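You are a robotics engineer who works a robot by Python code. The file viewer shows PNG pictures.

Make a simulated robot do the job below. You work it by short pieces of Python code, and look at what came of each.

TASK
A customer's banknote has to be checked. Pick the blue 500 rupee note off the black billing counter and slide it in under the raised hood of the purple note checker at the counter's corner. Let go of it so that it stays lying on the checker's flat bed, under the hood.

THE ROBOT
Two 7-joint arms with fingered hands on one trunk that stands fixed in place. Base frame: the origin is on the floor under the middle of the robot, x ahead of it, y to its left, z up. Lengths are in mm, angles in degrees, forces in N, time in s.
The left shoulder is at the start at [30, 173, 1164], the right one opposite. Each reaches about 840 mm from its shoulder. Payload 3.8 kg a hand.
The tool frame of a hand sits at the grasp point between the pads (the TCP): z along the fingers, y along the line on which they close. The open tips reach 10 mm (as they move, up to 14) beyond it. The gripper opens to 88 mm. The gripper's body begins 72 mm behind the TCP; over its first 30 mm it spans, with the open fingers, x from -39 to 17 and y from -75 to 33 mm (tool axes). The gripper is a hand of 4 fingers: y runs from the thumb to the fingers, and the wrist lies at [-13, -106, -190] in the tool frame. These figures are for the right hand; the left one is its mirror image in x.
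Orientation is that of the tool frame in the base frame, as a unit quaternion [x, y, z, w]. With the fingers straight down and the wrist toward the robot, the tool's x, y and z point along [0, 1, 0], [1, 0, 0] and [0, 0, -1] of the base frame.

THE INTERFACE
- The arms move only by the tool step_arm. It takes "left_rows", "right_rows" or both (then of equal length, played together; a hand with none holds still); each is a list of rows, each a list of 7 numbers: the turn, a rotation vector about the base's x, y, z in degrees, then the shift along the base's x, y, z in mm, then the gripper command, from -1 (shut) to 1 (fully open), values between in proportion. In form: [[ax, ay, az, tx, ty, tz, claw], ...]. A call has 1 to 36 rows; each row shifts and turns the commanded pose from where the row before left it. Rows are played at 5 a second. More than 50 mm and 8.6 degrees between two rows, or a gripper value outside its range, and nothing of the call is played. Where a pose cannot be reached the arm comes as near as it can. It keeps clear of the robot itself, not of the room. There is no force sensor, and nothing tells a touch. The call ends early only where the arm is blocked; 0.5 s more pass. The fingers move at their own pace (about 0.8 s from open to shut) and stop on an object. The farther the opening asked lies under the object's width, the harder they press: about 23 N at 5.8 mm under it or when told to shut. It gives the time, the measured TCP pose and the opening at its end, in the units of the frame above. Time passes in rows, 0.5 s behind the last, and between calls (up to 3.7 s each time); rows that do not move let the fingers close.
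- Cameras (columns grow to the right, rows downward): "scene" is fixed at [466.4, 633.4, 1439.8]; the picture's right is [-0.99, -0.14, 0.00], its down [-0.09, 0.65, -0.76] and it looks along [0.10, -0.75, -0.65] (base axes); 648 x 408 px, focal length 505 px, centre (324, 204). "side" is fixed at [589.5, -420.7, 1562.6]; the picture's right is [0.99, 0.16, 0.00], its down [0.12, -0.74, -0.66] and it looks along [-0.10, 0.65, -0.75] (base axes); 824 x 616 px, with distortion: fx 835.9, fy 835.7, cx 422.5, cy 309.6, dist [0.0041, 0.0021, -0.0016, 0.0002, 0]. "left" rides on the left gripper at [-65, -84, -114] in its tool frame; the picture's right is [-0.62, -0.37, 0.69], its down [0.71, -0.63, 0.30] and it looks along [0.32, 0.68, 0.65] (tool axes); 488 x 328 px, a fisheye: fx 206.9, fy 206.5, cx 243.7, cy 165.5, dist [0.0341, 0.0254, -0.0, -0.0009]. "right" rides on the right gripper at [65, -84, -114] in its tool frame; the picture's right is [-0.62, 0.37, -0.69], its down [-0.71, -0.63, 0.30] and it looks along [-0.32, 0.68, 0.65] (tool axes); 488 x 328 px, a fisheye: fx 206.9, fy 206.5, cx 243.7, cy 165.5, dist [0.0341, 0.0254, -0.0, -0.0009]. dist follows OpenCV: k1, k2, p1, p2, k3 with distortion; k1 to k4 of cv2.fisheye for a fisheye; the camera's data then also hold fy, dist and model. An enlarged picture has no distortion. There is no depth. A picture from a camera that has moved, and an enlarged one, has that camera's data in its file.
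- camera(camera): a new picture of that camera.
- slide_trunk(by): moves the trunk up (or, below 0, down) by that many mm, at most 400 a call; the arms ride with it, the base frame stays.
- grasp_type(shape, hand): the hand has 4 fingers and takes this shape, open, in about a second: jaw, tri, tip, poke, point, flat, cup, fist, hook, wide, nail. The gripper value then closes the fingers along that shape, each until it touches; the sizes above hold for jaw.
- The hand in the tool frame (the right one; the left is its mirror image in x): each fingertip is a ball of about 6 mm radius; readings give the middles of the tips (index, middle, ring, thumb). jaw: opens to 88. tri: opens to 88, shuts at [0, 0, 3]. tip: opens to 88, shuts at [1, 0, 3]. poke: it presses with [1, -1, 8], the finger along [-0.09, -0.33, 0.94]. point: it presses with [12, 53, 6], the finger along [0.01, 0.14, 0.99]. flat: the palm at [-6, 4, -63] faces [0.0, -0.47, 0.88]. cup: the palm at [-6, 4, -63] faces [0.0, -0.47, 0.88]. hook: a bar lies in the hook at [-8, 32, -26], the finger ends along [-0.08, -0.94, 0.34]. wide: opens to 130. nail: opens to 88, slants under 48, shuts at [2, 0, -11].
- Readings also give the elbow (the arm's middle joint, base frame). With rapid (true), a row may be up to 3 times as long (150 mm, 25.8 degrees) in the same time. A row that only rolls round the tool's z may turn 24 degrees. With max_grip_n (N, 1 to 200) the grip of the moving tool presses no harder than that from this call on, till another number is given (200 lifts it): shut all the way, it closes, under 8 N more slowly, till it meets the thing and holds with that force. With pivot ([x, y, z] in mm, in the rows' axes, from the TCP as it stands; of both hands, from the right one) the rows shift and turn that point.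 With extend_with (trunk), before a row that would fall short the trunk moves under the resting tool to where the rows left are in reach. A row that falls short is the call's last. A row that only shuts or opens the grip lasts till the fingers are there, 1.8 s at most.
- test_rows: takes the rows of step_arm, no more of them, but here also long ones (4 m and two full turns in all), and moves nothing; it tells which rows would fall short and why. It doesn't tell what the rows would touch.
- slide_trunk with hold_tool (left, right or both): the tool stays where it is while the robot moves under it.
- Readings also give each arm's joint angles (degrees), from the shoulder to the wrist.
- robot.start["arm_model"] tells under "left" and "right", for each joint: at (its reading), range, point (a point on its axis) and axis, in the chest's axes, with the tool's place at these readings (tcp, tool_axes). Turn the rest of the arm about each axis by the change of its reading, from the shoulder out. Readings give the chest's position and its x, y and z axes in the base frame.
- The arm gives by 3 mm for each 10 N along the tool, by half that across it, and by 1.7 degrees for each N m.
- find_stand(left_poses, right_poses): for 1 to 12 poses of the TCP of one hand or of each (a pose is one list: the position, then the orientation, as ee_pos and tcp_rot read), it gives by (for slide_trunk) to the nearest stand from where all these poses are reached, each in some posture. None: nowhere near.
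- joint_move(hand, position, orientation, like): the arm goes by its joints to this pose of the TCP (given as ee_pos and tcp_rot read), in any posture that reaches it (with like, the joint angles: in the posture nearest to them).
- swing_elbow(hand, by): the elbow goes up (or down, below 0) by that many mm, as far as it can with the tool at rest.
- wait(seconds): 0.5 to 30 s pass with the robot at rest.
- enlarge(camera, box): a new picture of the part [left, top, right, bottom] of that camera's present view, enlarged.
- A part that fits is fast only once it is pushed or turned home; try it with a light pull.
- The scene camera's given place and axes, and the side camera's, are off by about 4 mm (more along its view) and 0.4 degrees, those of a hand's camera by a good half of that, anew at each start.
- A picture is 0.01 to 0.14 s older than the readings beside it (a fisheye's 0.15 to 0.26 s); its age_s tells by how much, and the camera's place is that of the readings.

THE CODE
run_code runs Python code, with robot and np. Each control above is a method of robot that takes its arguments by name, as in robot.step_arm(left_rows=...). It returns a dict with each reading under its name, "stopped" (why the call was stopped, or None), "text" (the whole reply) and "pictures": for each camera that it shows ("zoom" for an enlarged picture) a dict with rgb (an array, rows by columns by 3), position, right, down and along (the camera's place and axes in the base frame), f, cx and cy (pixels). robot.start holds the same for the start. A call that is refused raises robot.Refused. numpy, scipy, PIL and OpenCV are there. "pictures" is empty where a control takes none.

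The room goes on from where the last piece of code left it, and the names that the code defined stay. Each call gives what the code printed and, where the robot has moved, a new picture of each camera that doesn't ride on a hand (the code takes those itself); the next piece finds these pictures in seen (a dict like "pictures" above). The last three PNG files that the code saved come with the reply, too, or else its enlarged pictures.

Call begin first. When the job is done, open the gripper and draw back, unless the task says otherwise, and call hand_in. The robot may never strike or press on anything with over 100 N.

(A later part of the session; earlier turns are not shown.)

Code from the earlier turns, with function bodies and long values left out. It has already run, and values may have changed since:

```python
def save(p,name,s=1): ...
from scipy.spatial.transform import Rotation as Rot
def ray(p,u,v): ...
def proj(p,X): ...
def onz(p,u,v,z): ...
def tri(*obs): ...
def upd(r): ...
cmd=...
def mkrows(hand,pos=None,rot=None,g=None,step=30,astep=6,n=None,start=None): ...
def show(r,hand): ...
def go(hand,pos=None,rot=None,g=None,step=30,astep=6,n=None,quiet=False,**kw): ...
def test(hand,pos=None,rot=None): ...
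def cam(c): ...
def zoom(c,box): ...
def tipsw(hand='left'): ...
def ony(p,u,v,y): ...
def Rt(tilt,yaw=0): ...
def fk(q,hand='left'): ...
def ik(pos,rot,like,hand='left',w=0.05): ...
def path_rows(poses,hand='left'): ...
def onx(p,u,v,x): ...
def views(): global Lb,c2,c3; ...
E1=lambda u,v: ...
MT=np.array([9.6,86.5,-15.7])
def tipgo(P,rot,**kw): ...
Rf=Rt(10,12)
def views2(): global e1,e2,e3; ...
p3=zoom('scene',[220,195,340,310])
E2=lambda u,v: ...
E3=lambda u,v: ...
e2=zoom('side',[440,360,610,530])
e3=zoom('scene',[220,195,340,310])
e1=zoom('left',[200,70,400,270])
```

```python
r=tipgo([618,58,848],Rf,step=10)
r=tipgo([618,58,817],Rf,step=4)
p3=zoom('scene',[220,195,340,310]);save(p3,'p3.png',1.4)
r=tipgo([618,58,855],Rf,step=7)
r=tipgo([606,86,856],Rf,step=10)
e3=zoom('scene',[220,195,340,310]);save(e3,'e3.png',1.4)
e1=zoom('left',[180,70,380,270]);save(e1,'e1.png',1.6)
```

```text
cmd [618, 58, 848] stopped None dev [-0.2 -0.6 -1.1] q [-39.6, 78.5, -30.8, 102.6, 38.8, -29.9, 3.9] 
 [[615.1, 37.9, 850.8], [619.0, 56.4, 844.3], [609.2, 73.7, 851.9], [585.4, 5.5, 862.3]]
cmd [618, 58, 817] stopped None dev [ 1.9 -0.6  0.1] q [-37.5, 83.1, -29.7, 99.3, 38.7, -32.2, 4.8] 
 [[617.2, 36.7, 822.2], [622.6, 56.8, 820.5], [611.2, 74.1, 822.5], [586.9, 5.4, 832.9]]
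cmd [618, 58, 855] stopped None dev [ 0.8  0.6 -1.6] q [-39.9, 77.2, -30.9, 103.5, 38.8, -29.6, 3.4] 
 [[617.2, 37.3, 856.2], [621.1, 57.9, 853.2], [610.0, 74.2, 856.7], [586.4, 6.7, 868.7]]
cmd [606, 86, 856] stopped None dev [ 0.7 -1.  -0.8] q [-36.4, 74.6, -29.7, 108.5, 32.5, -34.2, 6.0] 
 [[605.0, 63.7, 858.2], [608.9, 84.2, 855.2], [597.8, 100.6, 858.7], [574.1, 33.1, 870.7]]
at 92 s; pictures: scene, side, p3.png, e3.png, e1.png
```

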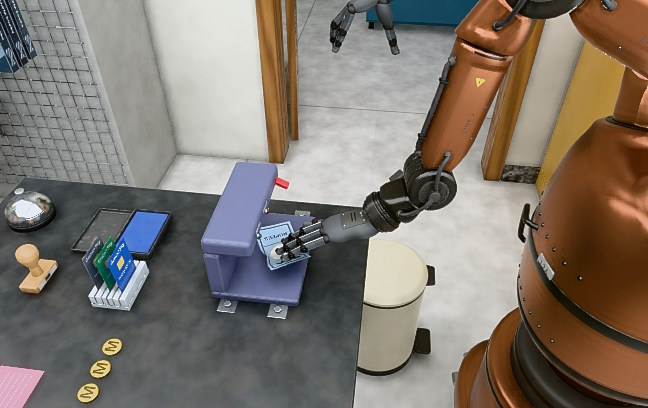

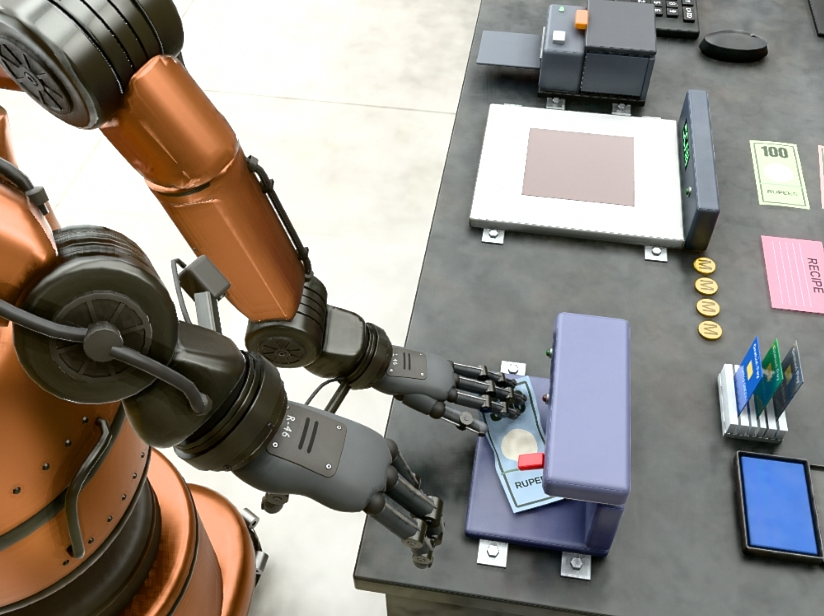

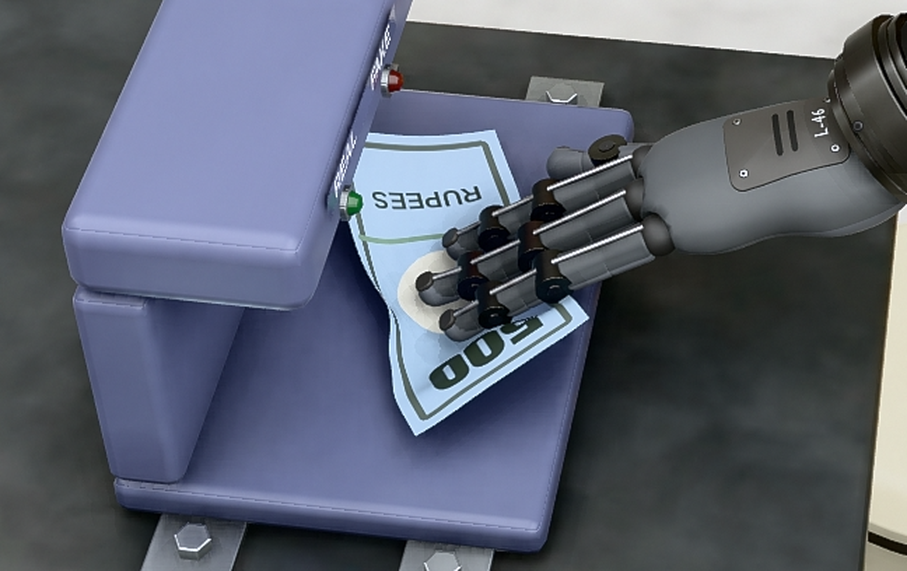

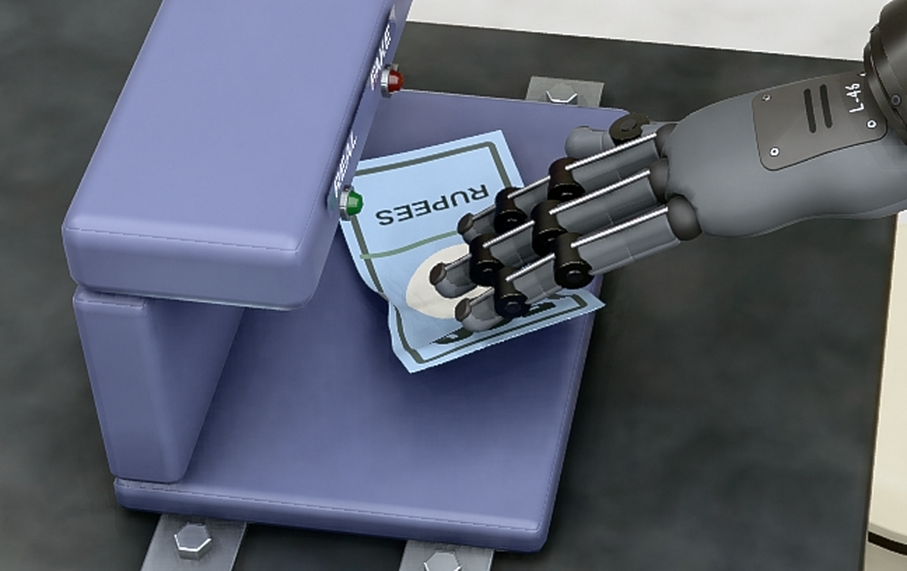

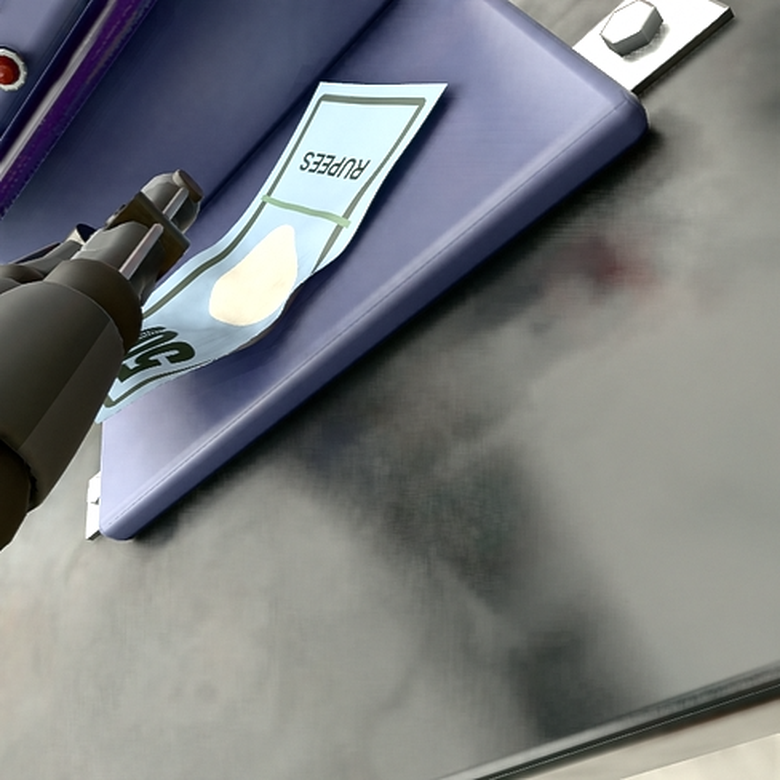

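```python
r=tipgo([600,86,872],Rf,step=8)
r=tipgo([520,110,885],Rt(10,0),step=15,astep=3)
robot.wait(seconds=2)
e2=zoom('side',[440,360,610,530]);save(e2,'e2.png')
e3=zoom('scene',[220,195,340,310]);save(e3,'e3.png',1.4)
e1=zoom('left',[230,60,360,190]);save(e1,'e1.png',2)
```

```text
cmd [600, 86, 872] stopped None dev [ 1.3  0.6 -0.4] q [-37.7, 71.8, -30.1, 111.4, 32.5, -34.1, 5.7] 
 [[599.6, 65.3, 874.5], [603.5, 85.8, 871.5], [592.4, 102.2, 875.0], [568.8, 34.6, 887.0]]
cmd [520, 110, 885] stopped None dev [ 1.1  0.  -1.8] q [-30.8, 63.6, -28.3, 133.4, 9.2, -53.6, 9.6] 
 [[515.0, 89.6, 886.3], [523.1, 108.8, 883.3], [515.5, 127.1, 886.8], [478.5, 65.9, 898.6]]
at 96 s; pictures: scene, side, e2.png, e3.png, e1.png
```

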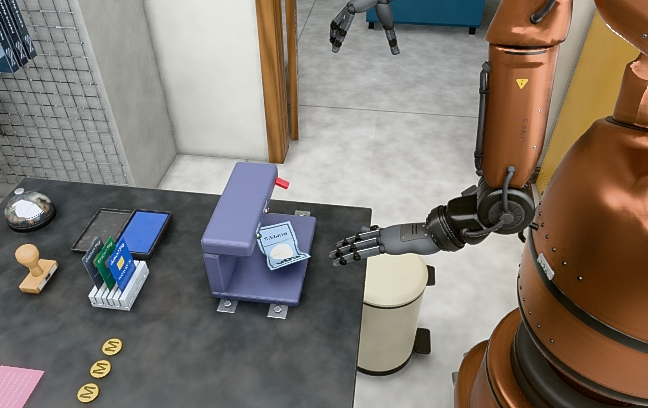

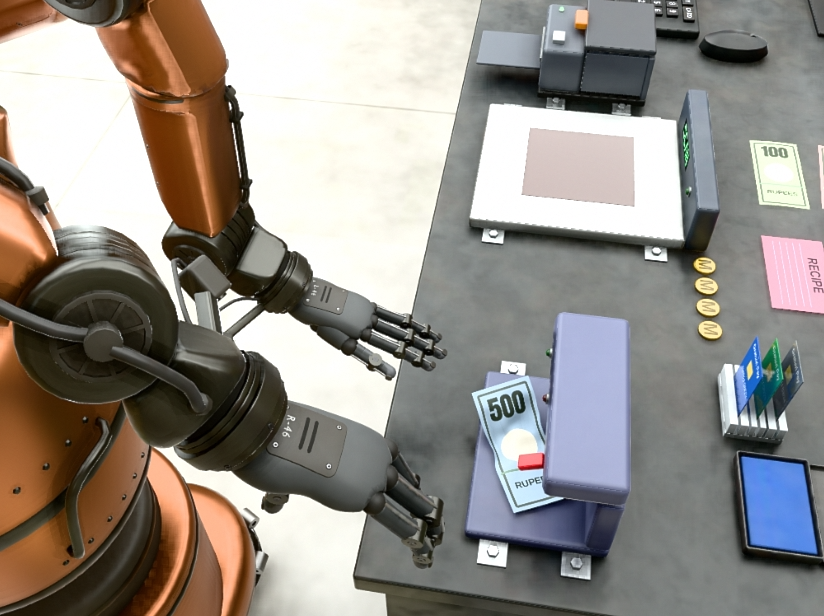

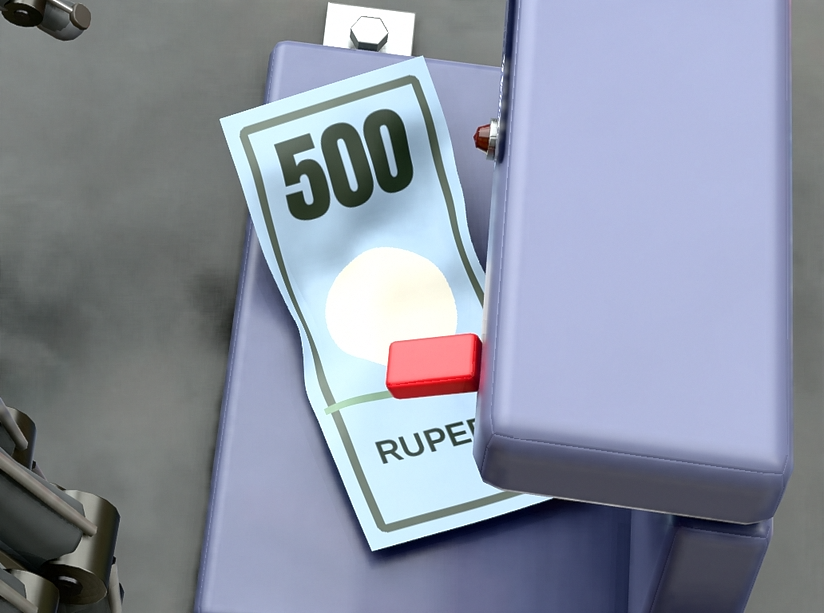

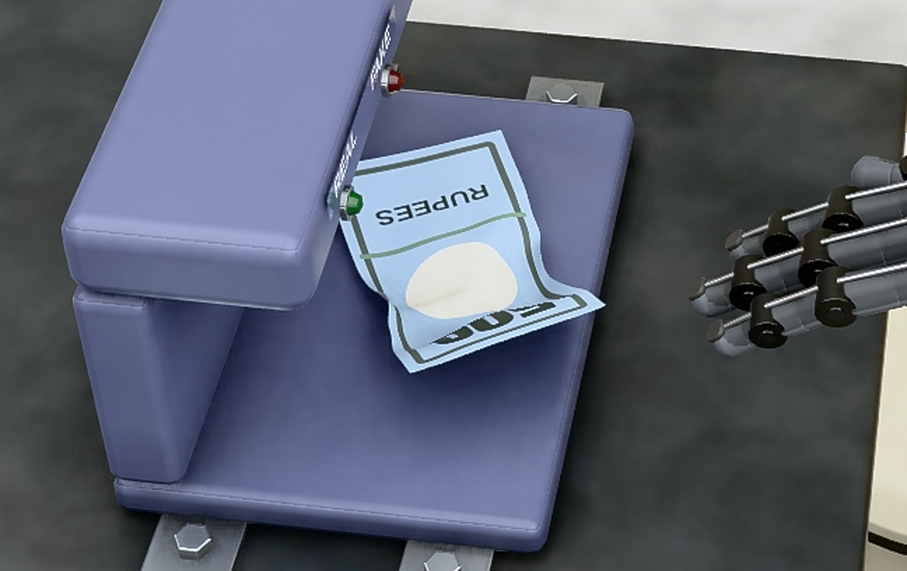

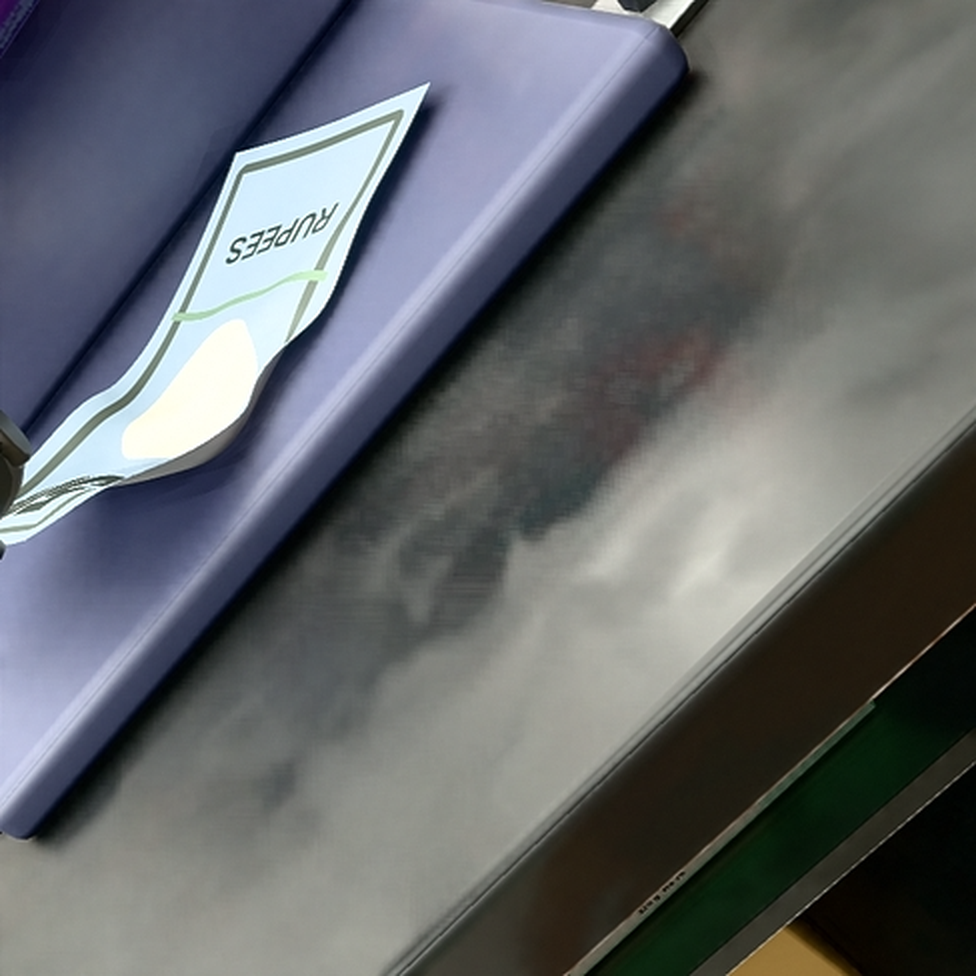

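```python
E1=lambda u,v:(e1,u/2,v/2)
print('+y near',tri(E2(219,119),E3(605,306)))
print('+y far',tri(E2(422,56),E3(411,373)))
print('-y near',tri(E2(372,550),E3(500,130),E1(430,82)))
print('-y far',onz(*E1(233,154),816))
print('thread near',tri(E2(325,411),E3(526,214),E1(326,274)),'far',tri(E3(360,257),E1(173,317)))
print('kink near',tri(E2(299,318),E3(547,275)),'far',tri(E2(468,232),E3(386,300)))
r=tipgo([600,80,875],Rf,step=15,astep=3)
r=tipgo([610,78,850],Rf,step=6)
r=tipgo([610,80,817],Rf,step=4)
robot.wait(seconds=8)
p3=zoom('scene',[220,195,340,310]);save(p3,'p3.png',1.4)
r=tipgo([610,80,865],Rf,step=4)
r=tipgo([540,100,880],Rt(10,5),step=15,astep=3)
e2=zoom('side',[440,360,610,530]);save(e2,'e2.png')
e3=zoom('scene',[220,195,340,310]);save(e3,'e3.png',1.4)
```

```text
+y near (array([561.9,  85.2, 852. ]), [2.1, 2.1])
+y far (array([618. , 119.3, 849.1]), [2.2, 2.2])
-y near (array([618.5, -27. , 818.1]), [2.3, 3.0, 1.8])
-y far [684.5   2.4 816. ]
thread near (array([601.6,  14.3, 817.4]), [2.0, 2.8, 1.4]) far (array([657.7,  40.8, 814.5]), [1.4, 1.4])
kink near (array([590.4,  43. , 819.2]), [1.1, 1.1]) far (array([637.3,  72.7, 830.6]), [2.9, 2.9])
cmd [600, 80, 875] stopped None dev [0.9 0.8 0.4] q [-39.3, 71.9, -30.7, 111.1, 34.2, -32.8, 5.4] 
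 [[599.3, 59.8, 878.1], [603.1, 80.4, 875.0], [591.9, 96.7, 878.6], [568.7, 29.0, 890.6]]
cmd [610, 78, 850] stopped None dev [ 1.8  0.2 -2.1] q [-37.1, 76.3, -30.0, 106.3, 34.4, -32.8, 5.6] 
 [[610.2, 57.2, 850.6], [614.0, 77.8, 847.5], [602.8, 94.1, 851.1], [579.6, 26.4, 863.1]]
cmd [610, 80, 817] stopped None dev [ 2.1  1.5 -0.1] q [-34.6, 81.2, -28.9, 102.8, 33.9, -35.2, 6.7] 
 [[610.2, 60.3, 820.3], [616.4, 82.0, 820.6], [603.0, 97.2, 820.8], [579.4, 29.6, 832.5]]
cmd [610, 80, 865] stopped None dev [ 0.9 -0.6  0.2] q [-38.0, 73.8, -30.5, 107.9, 34.5, -32.0, 4.8] 
 [[607.6, 58.9, 869.5], [613.8, 78.7, 865.8], [602.0, 95.2, 868.4], [578.6, 27.6, 880.4]]
cmd [540, 100, 880] stopped None dev [ 1.1 -0.6 -1.2] q [-34.2, 66.2, -27.6, 127.6, 18.4, -48.2, 9.7] 
 [[535.2, 79.2, 883.5], [543.7, 98.1, 879.9], [534.1, 115.9, 882.5], [502.5, 51.7, 894.3]]
at 114 s; pictures: scene, side, p3.png, e2.png, e3.png
```

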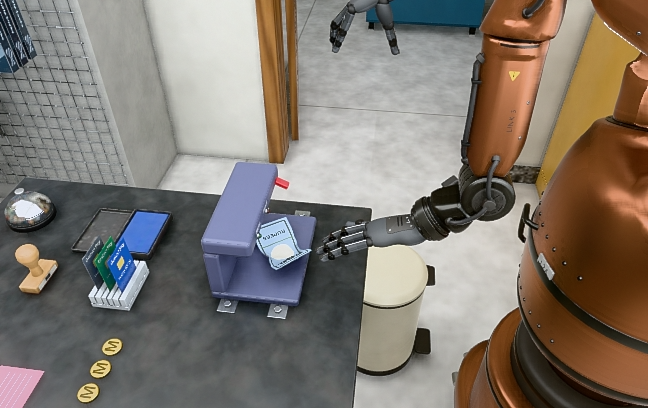

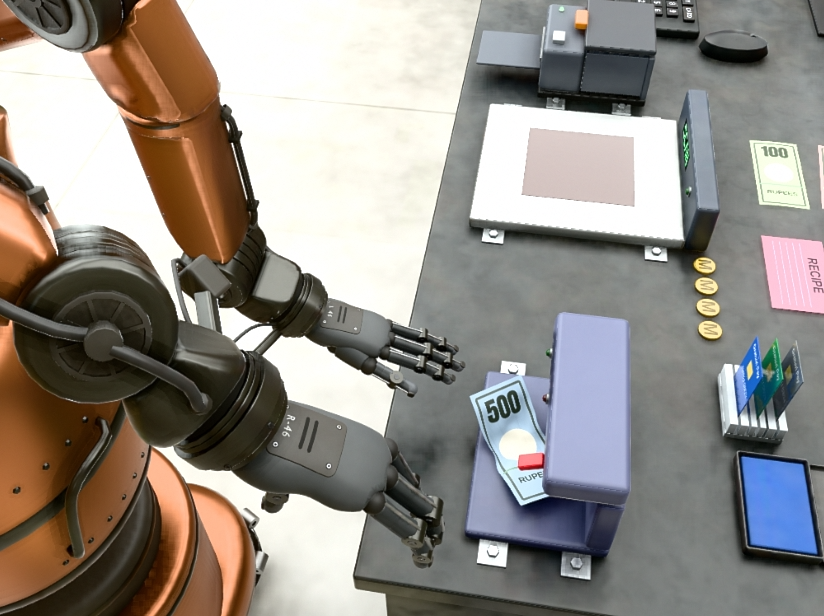

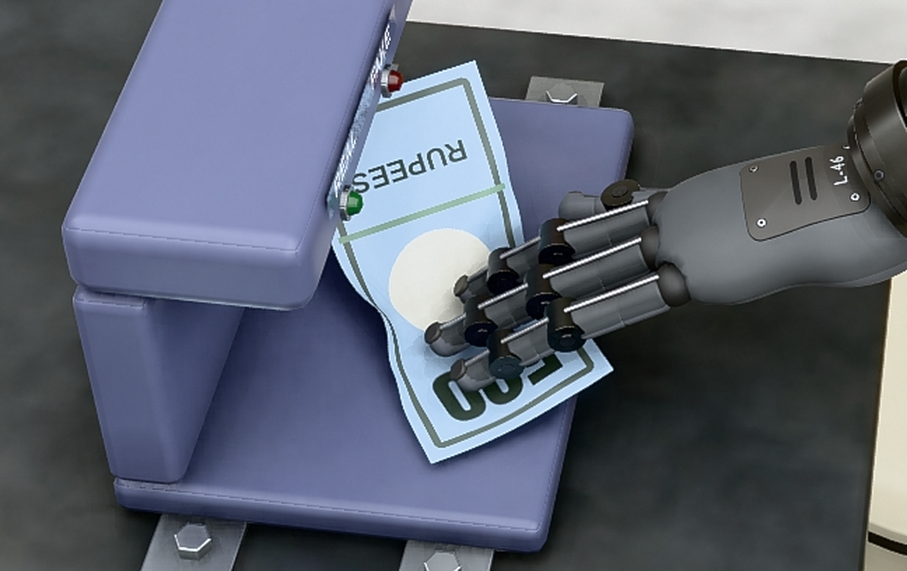

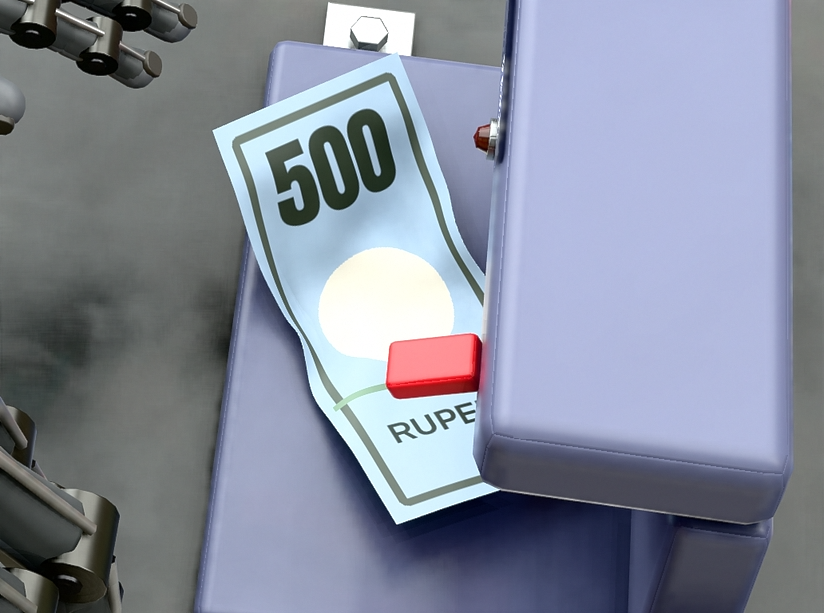

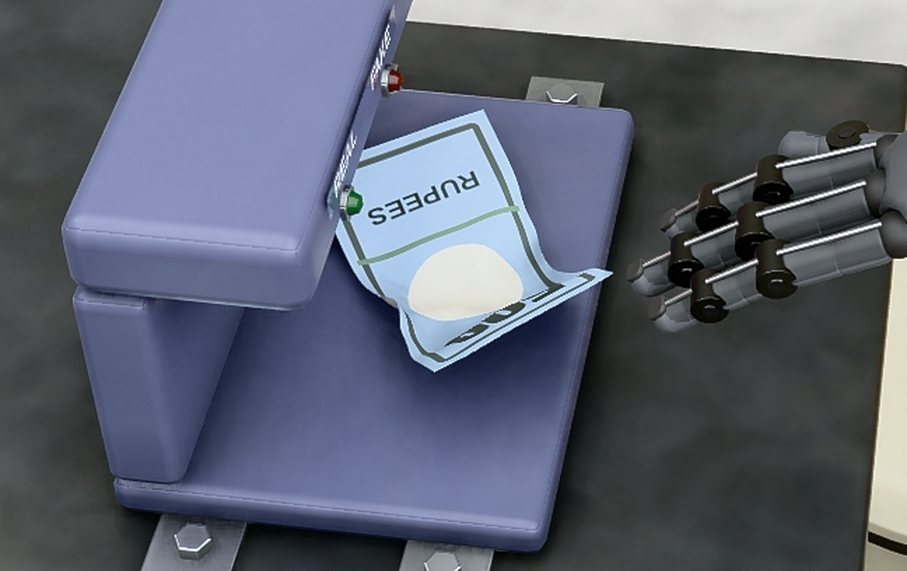

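```python
e2=zoom('side',[455,365,575,515]);save(e2,'e2.png')
e3=zoom('scene',[240,205,325,285]);save(e3,'e3.png',1.4)
e4=zoom('right',[40,60,150,160]);save(e4,'e4.png',2)
```

```text
at 114 s; pictures: e2.png, e3.png, e4.png
```

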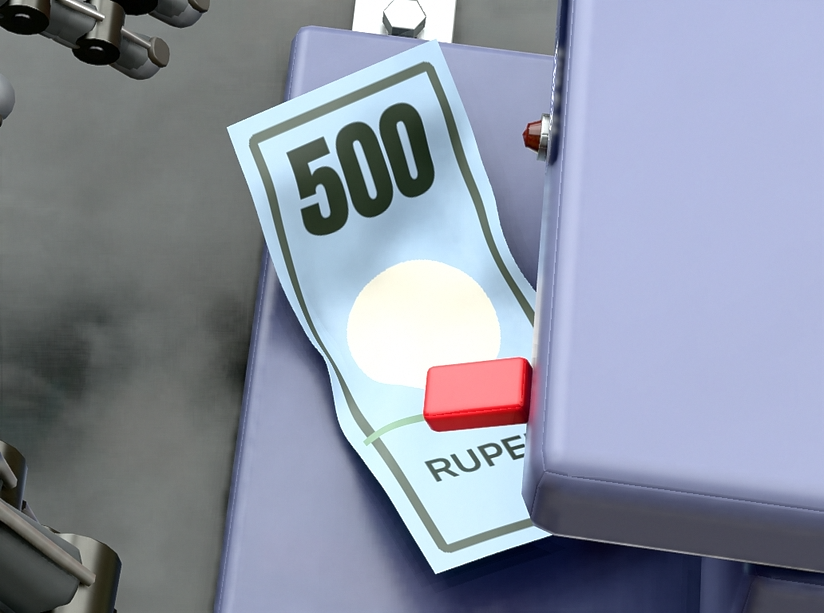

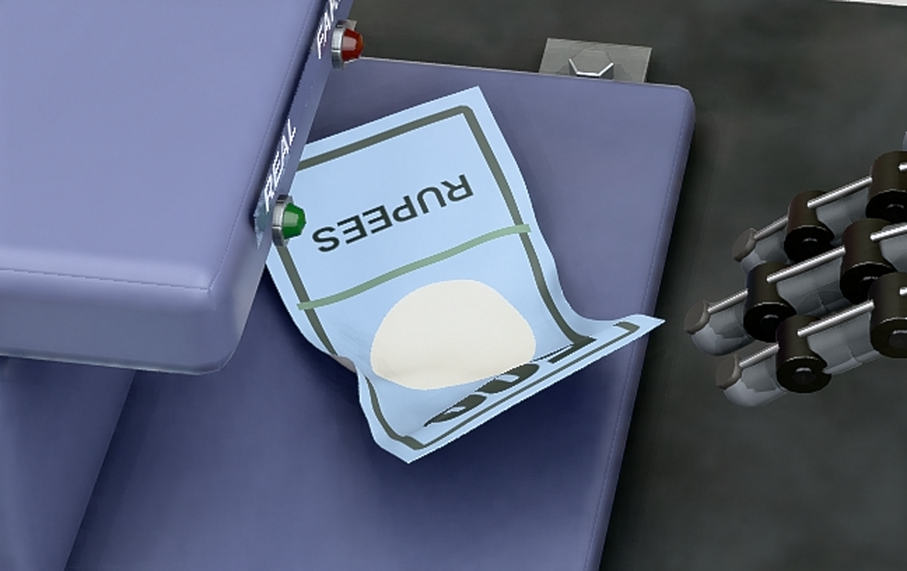

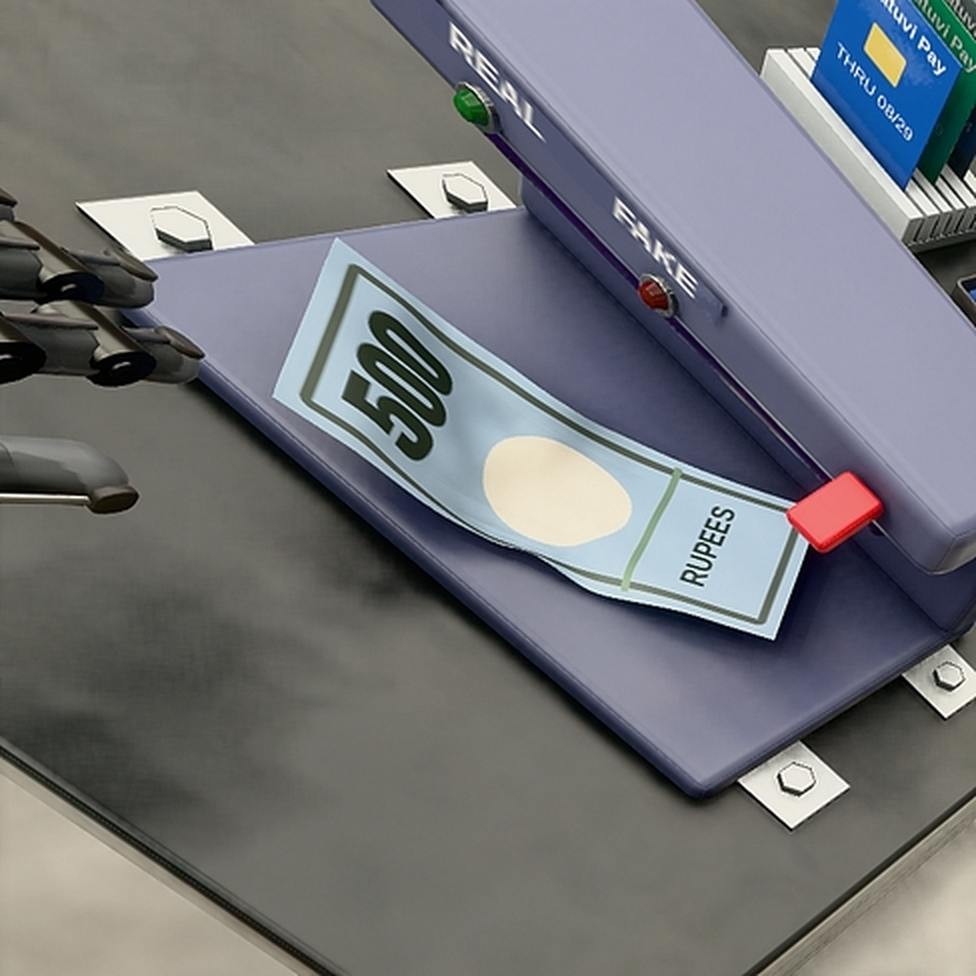

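```python
E4=lambda u,v:(e4,u/2,v/2)
print('+y near',tri(E2(227,127),E3(664,320),E4(273,396)))
print('+y far',tri(E2(436,40),E3(409,463),E4(336,238)))
print('-y near',tri(E2(437,573),E3(478,86),E4(775,640)))
print('thread near',tri(E2(366,442),E3(529,228),E4(624,590)),'far',tri(E3(299,306),E4(678,470)))
print('circle +y',tri(E2(405,262),E3(465,380),E4(492,455)))
print('circle c',tri(E2(424,325),E3(452,338),E4(556,490)))
print('circle -y',tri(E3(437,284),E4(624,525)))
print('mid 0 centre',tri(E2(362,168),E4(398,385)))
print('P',tri(E3(407,207),E4(703,555)))
```

```text
+y near (array([559.9,  78.7, 860. ]), [3.2, 2.7, 3.3])
+y far (array([609.7, 120.8, 851.6]), [3.5, 2.5, 3.3])
-y near (array([623.7, -22.1, 831.8]), [2.5, 2.6, 2.2])
thread near (array([603.8,  16.4, 822.1]), [2.7, 2.7, 2.7]) far (array([654.4,  48.8, 820.7]), [2.0, 2.0])
circle +y (array([608.4,  69.2, 822.8]), [2.3, 3.4, 3.0])
circle c (array([615.1,  53.6, 820.1]), [2.9, 3.1, 3.0])
circle -y (array([622.9,  37.9, 821.7]), [2.1, 2.1])
mid 0 centre (array([594.1,  87.3, 837.1]), [2.8, 2.8])
P (array([633.9,  17.4, 825.8]), [2.6, 2.6])
at 114 s; pictures: none, as the robot has not moved
```

```python
R20=Rt(10,20)
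rows,e=path_rows([(np.array(P,float)-R.apply(MT),R) for P,R in [([600,66,880],R20),([614,65,820],R20),([646,136,820],Rt(10,-10)),([646,136,820],Rot.from_euler('x',-32,degrees=True)*Rt(10,-10))]])
print(robot.test_rows(left_rows=rows)['text'])
r=tipgo([608,62,882],R20,step=15,astep=3)
r=tipgo([614,63,835],R20,step=7)
r=tipgo([614,65,820],R20,step=3)
def v3(b4=[25,45,150,160]):
    global e2,e3,e4
    e2=zoom('side',[440,300,640,520]);save(e2,'e2.png')
    e3=zoom('scene',[205,200,335,345]);save(e3,'e3.png',1.4)
    e4=zoom('right',b4);save(e4,'e4.png',1.7)
a=zoom('right',[25,45,150,160]);
r=tipgo([622,82,820],Rt(10,11),step=3,astep=1.5)
v3();save(a,'e2.png',1.7)
```

```text
every row is in reach
left fingertips at the last pose, as now bent (base frame): [[637.0, 123.0, 832.0], [650.0, 135.0, 820.0], [645.0, 153.0, 812.0], [598.0, 114.0, 851.0]]
cmd [608, 62, 882] stopped None dev [ 1.5 -0.9 -1.6] q [-49.0, 77.7, -36.8, 103.7, 57.7, -22.6, -1.9] 
 [[609.0, 40.3, 885.0], [612.4, 60.8, 881.3], [598.4, 75.5, 883.8], [584.5, 5.3, 895.9]]
cmd [614, 63, 835] stopped None dev [ 2.6 -0.6 -0.9] q [-44.6, 84.4, -34.5, 97.8, 56.4, -25.0, 0.3] 
 [[616.0, 41.6, 838.9], [619.4, 62.1, 835.2], [605.4, 76.8, 837.7], [591.5, 6.6, 849.8]]
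cmd [614, 65, 820] stopped None dev [ 1.1 -0.1 -0.8] q [-43.4, 86.3, -33.8, 96.4, 55.7, -26.1, 1.2] 
 [[615.5, 44.2, 824.1], [618.9, 66.1, 821.0], [603.4, 79.6, 823.4], [590.0, 9.2, 834.9]]
cmd [622, 82, 820] stopped None dev [ 0.3 -1.5 -0.6] q [-34.0, 80.9, -29.8, 101.0, 32.2, -33.2, 6.5] 
 [[619.5, 59.7, 824.1], [624.5, 80.2, 821.0], [612.6, 98.0, 824.2], [589.0, 29.0, 834.8]]
at 122 s; pictures: scene, side, e3.png, e4.png, e2.png
```

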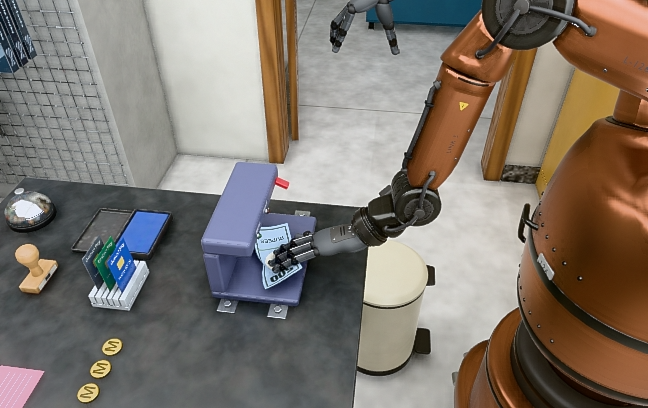

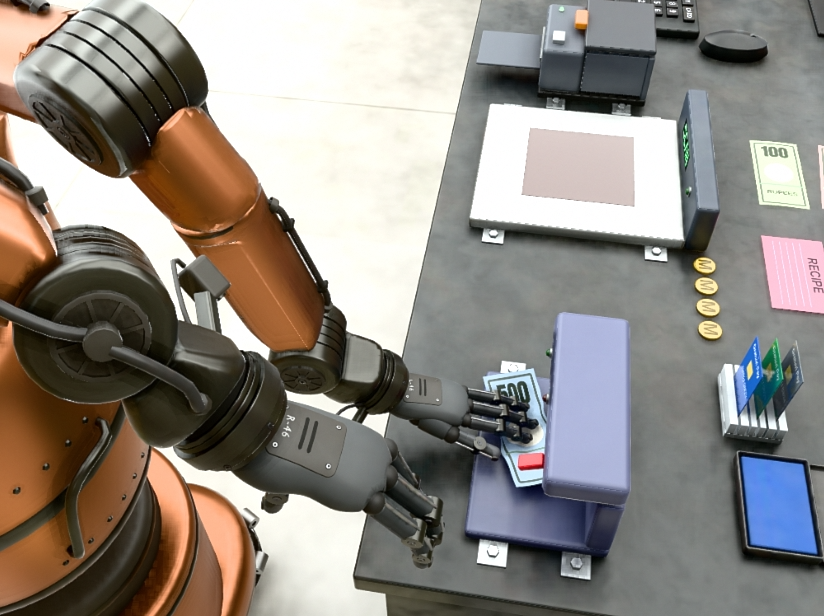

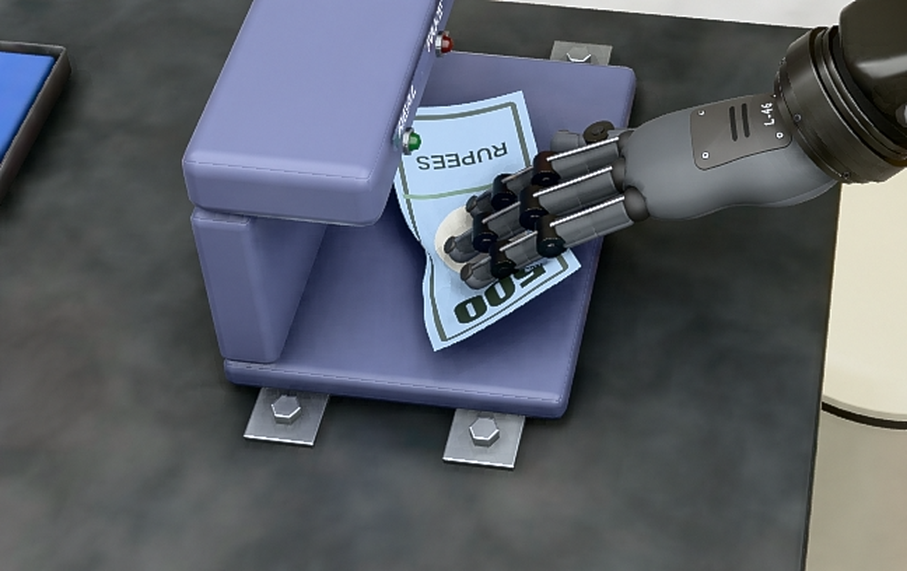

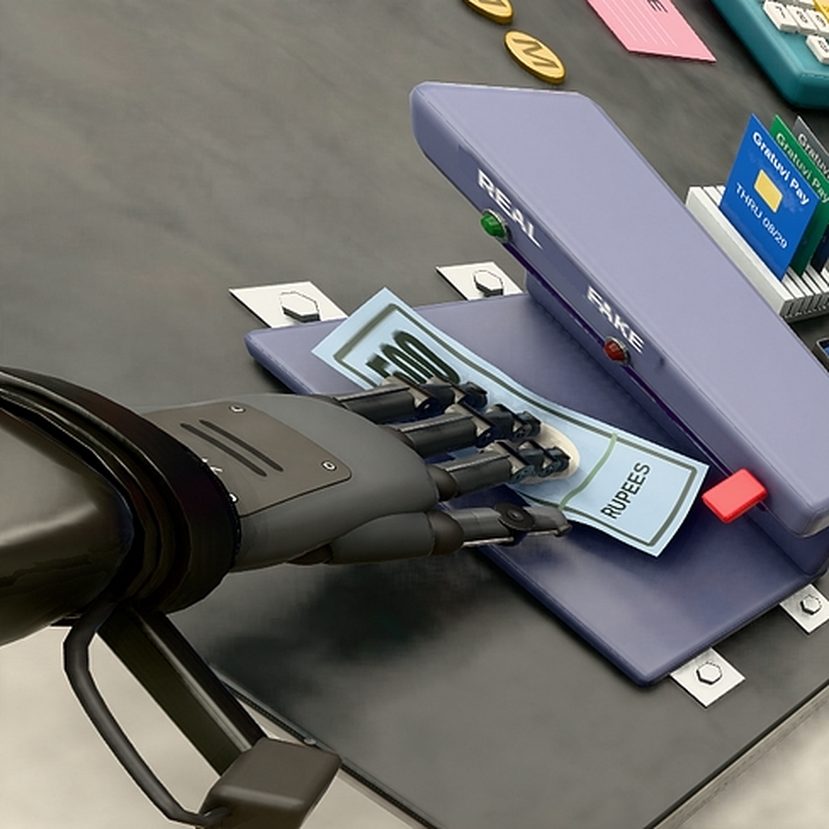

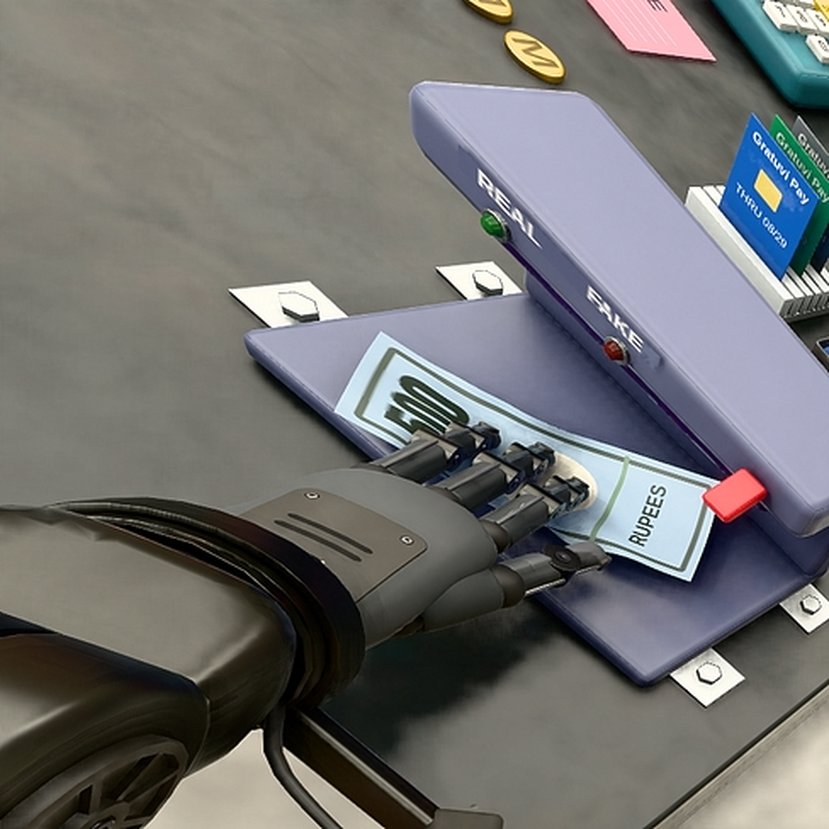

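```python
Rq=Rt(10,-10)
r=tipgo([645,136,820],Rq,step=4,astep=1.5)
v3([15,35,130,150])
```

```text
cmd [645, 136, 820] stopped None dev [ 1.8 -1.7 -0.8] q [-10.6, 72.0, -25.6, 100.8, -13.7, -38.4, 8.5] 
 [[636.8, 116.1, 823.9], [648.7, 133.4, 820.8], [644.1, 154.3, 823.9], [597.3, 98.4, 834.6]]
at 127 s; pictures: scene, side, e2.png, e3.png, e4.png
```

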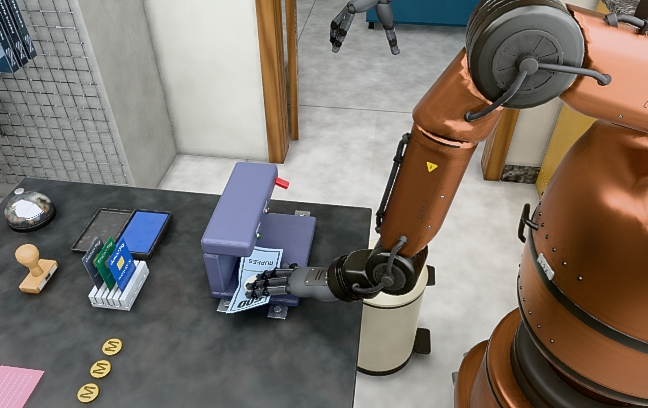

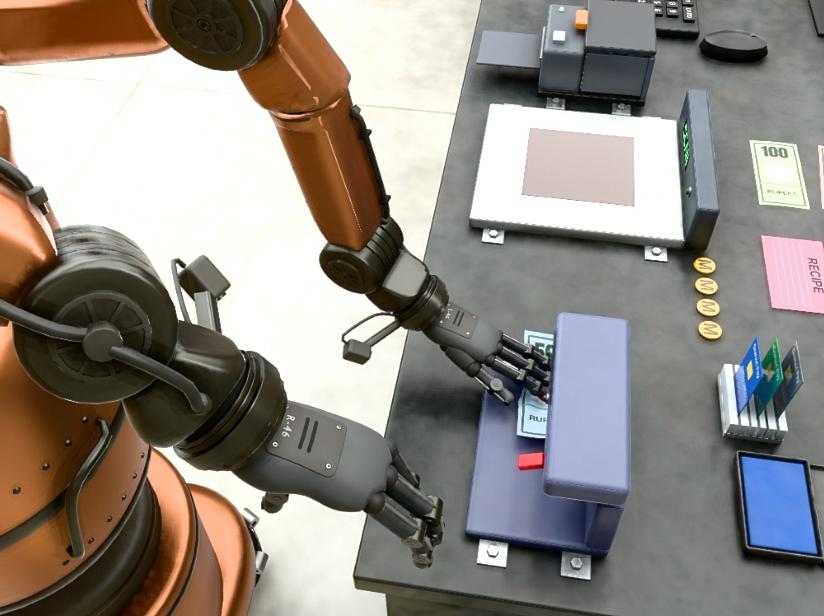

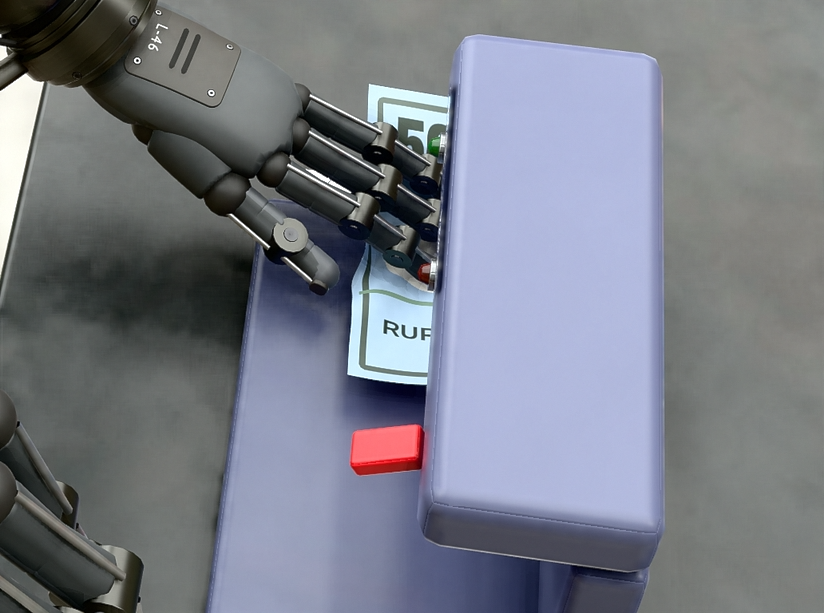

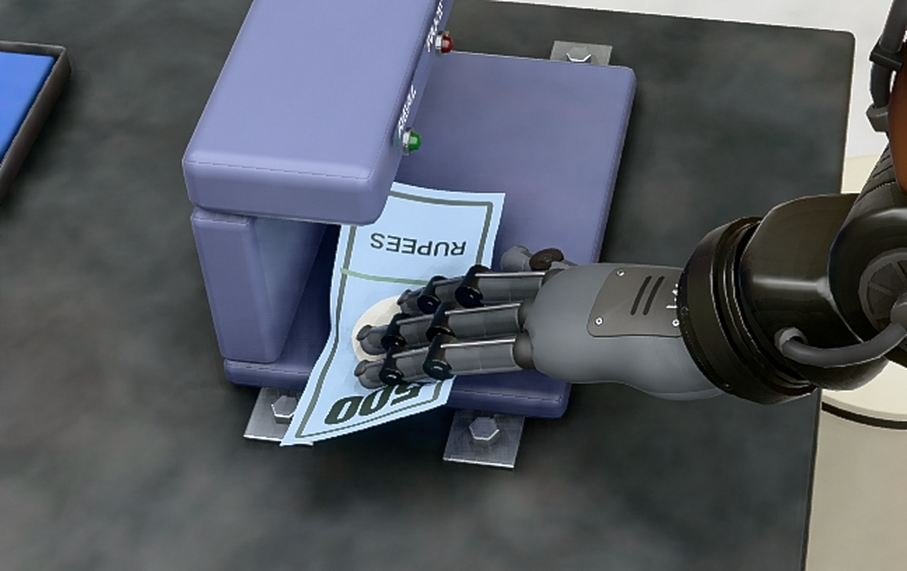

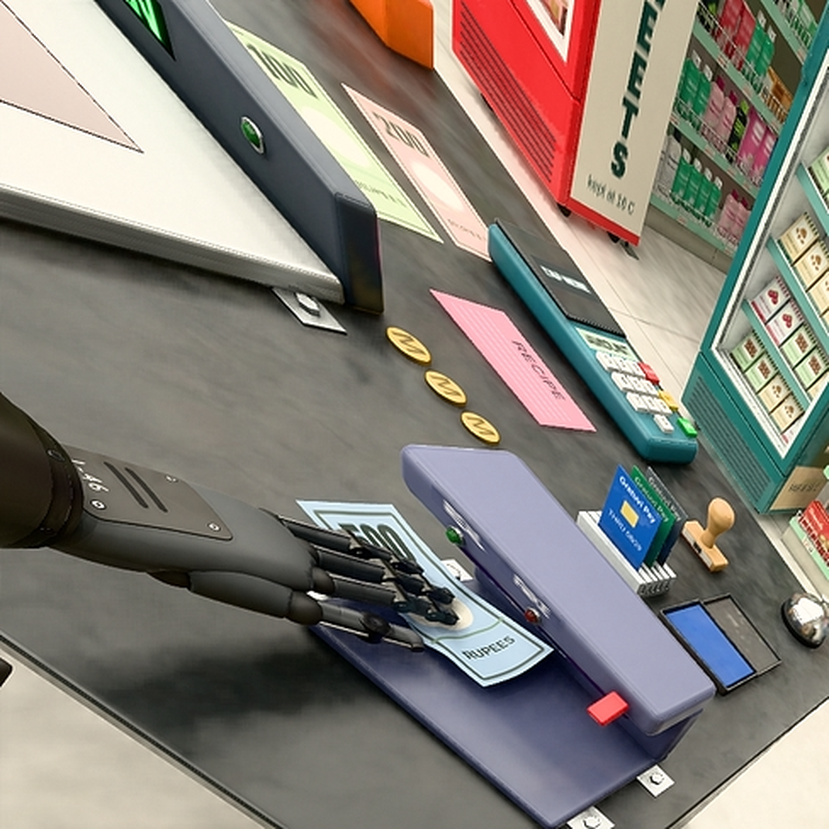

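```python
r=tipgo([644,140,820],Rq,step=3)
Rr1=Rot.from_euler('x',-20,degrees=True)*Rq
r=tipgo([644,140,820],Rr1,astep=2,step=3,pivot=Rq.apply(MT).tolist()) if False else None
def tiparc(P,rot,astep=2,step=3):
    p0,r0,g0=cmd['left'];P0=p0+r0.apply(MT);P=np.array(P,float)
    dv=(rot*r0.inv()).as_rotvec(degrees=True)
    n=max(1,int(np.ceil(np.linalg.norm(dv)/astep)),int(np.ceil(np.linalg.norm(P-P0)/step)))
    rows=[];e=cmd['left']
    for i in range(1,n+1):
        Ri=Rot.from_rotvec(dv*i/n,degrees=True)*r0
        rr,e=mkrows('left',P0+(P-P0)*i/n-Ri.apply(MT),Ri,None,n=1,start=e);rows+=rr
    r=upd(robot.step_arm(left_rows=rows));cmd['left']=e
    print('cmd',P,'stopped',r['stopped'],'dev',np.array(r['left_ee_pos'])-cmd['left'][0],'q',r['left_joint angles'],'\n',np.round(tipsw(),1).tolist())
    return r
r=tiparc([644,140,820],Rr1)
Rr2=Rot.from_euler('x',-31,degrees=True)*Rq
r=tiparc([644,140,820],Rr2)
v3([15,35,130,150])
```

```text
cmd [644, 140, 820] stopped None dev [ 2.5 -1.3 -0.7] q [-10.1, 71.7, -25.7, 101.0, -14.4, -38.6, 8.6] 
 [[636.5, 120.5, 824.0], [648.4, 137.8, 820.9], [643.8, 158.7, 824.0], [597.0, 102.8, 834.7]]
cmd [644. 140. 820.] stopped None dev [ 1.6 -0.2 -1.6] q [6.2, 70.7, -14.3, 97.1, -37.3, -42.4, 25.1] 
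 [[635.6, 124.3, 829.0], [647.2, 139.5, 821.1], [642.7, 157.9, 816.8], [596.2, 111.2, 845.2]]
cmd [644. 140. 820.] stopped None dev [ 2.4 -1.8  0.1] q [13.8, 72.1, -9.0, 93.7, -49.6, -45.2, 35.8] 
 [[636.3, 125.0, 833.7], [649.1, 138.1, 821.0], [645.2, 156.7, 813.2], [596.8, 115.3, 851.9]]
at 132 s; pictures: scene, side, e2.png, e3.png, e4.png
```

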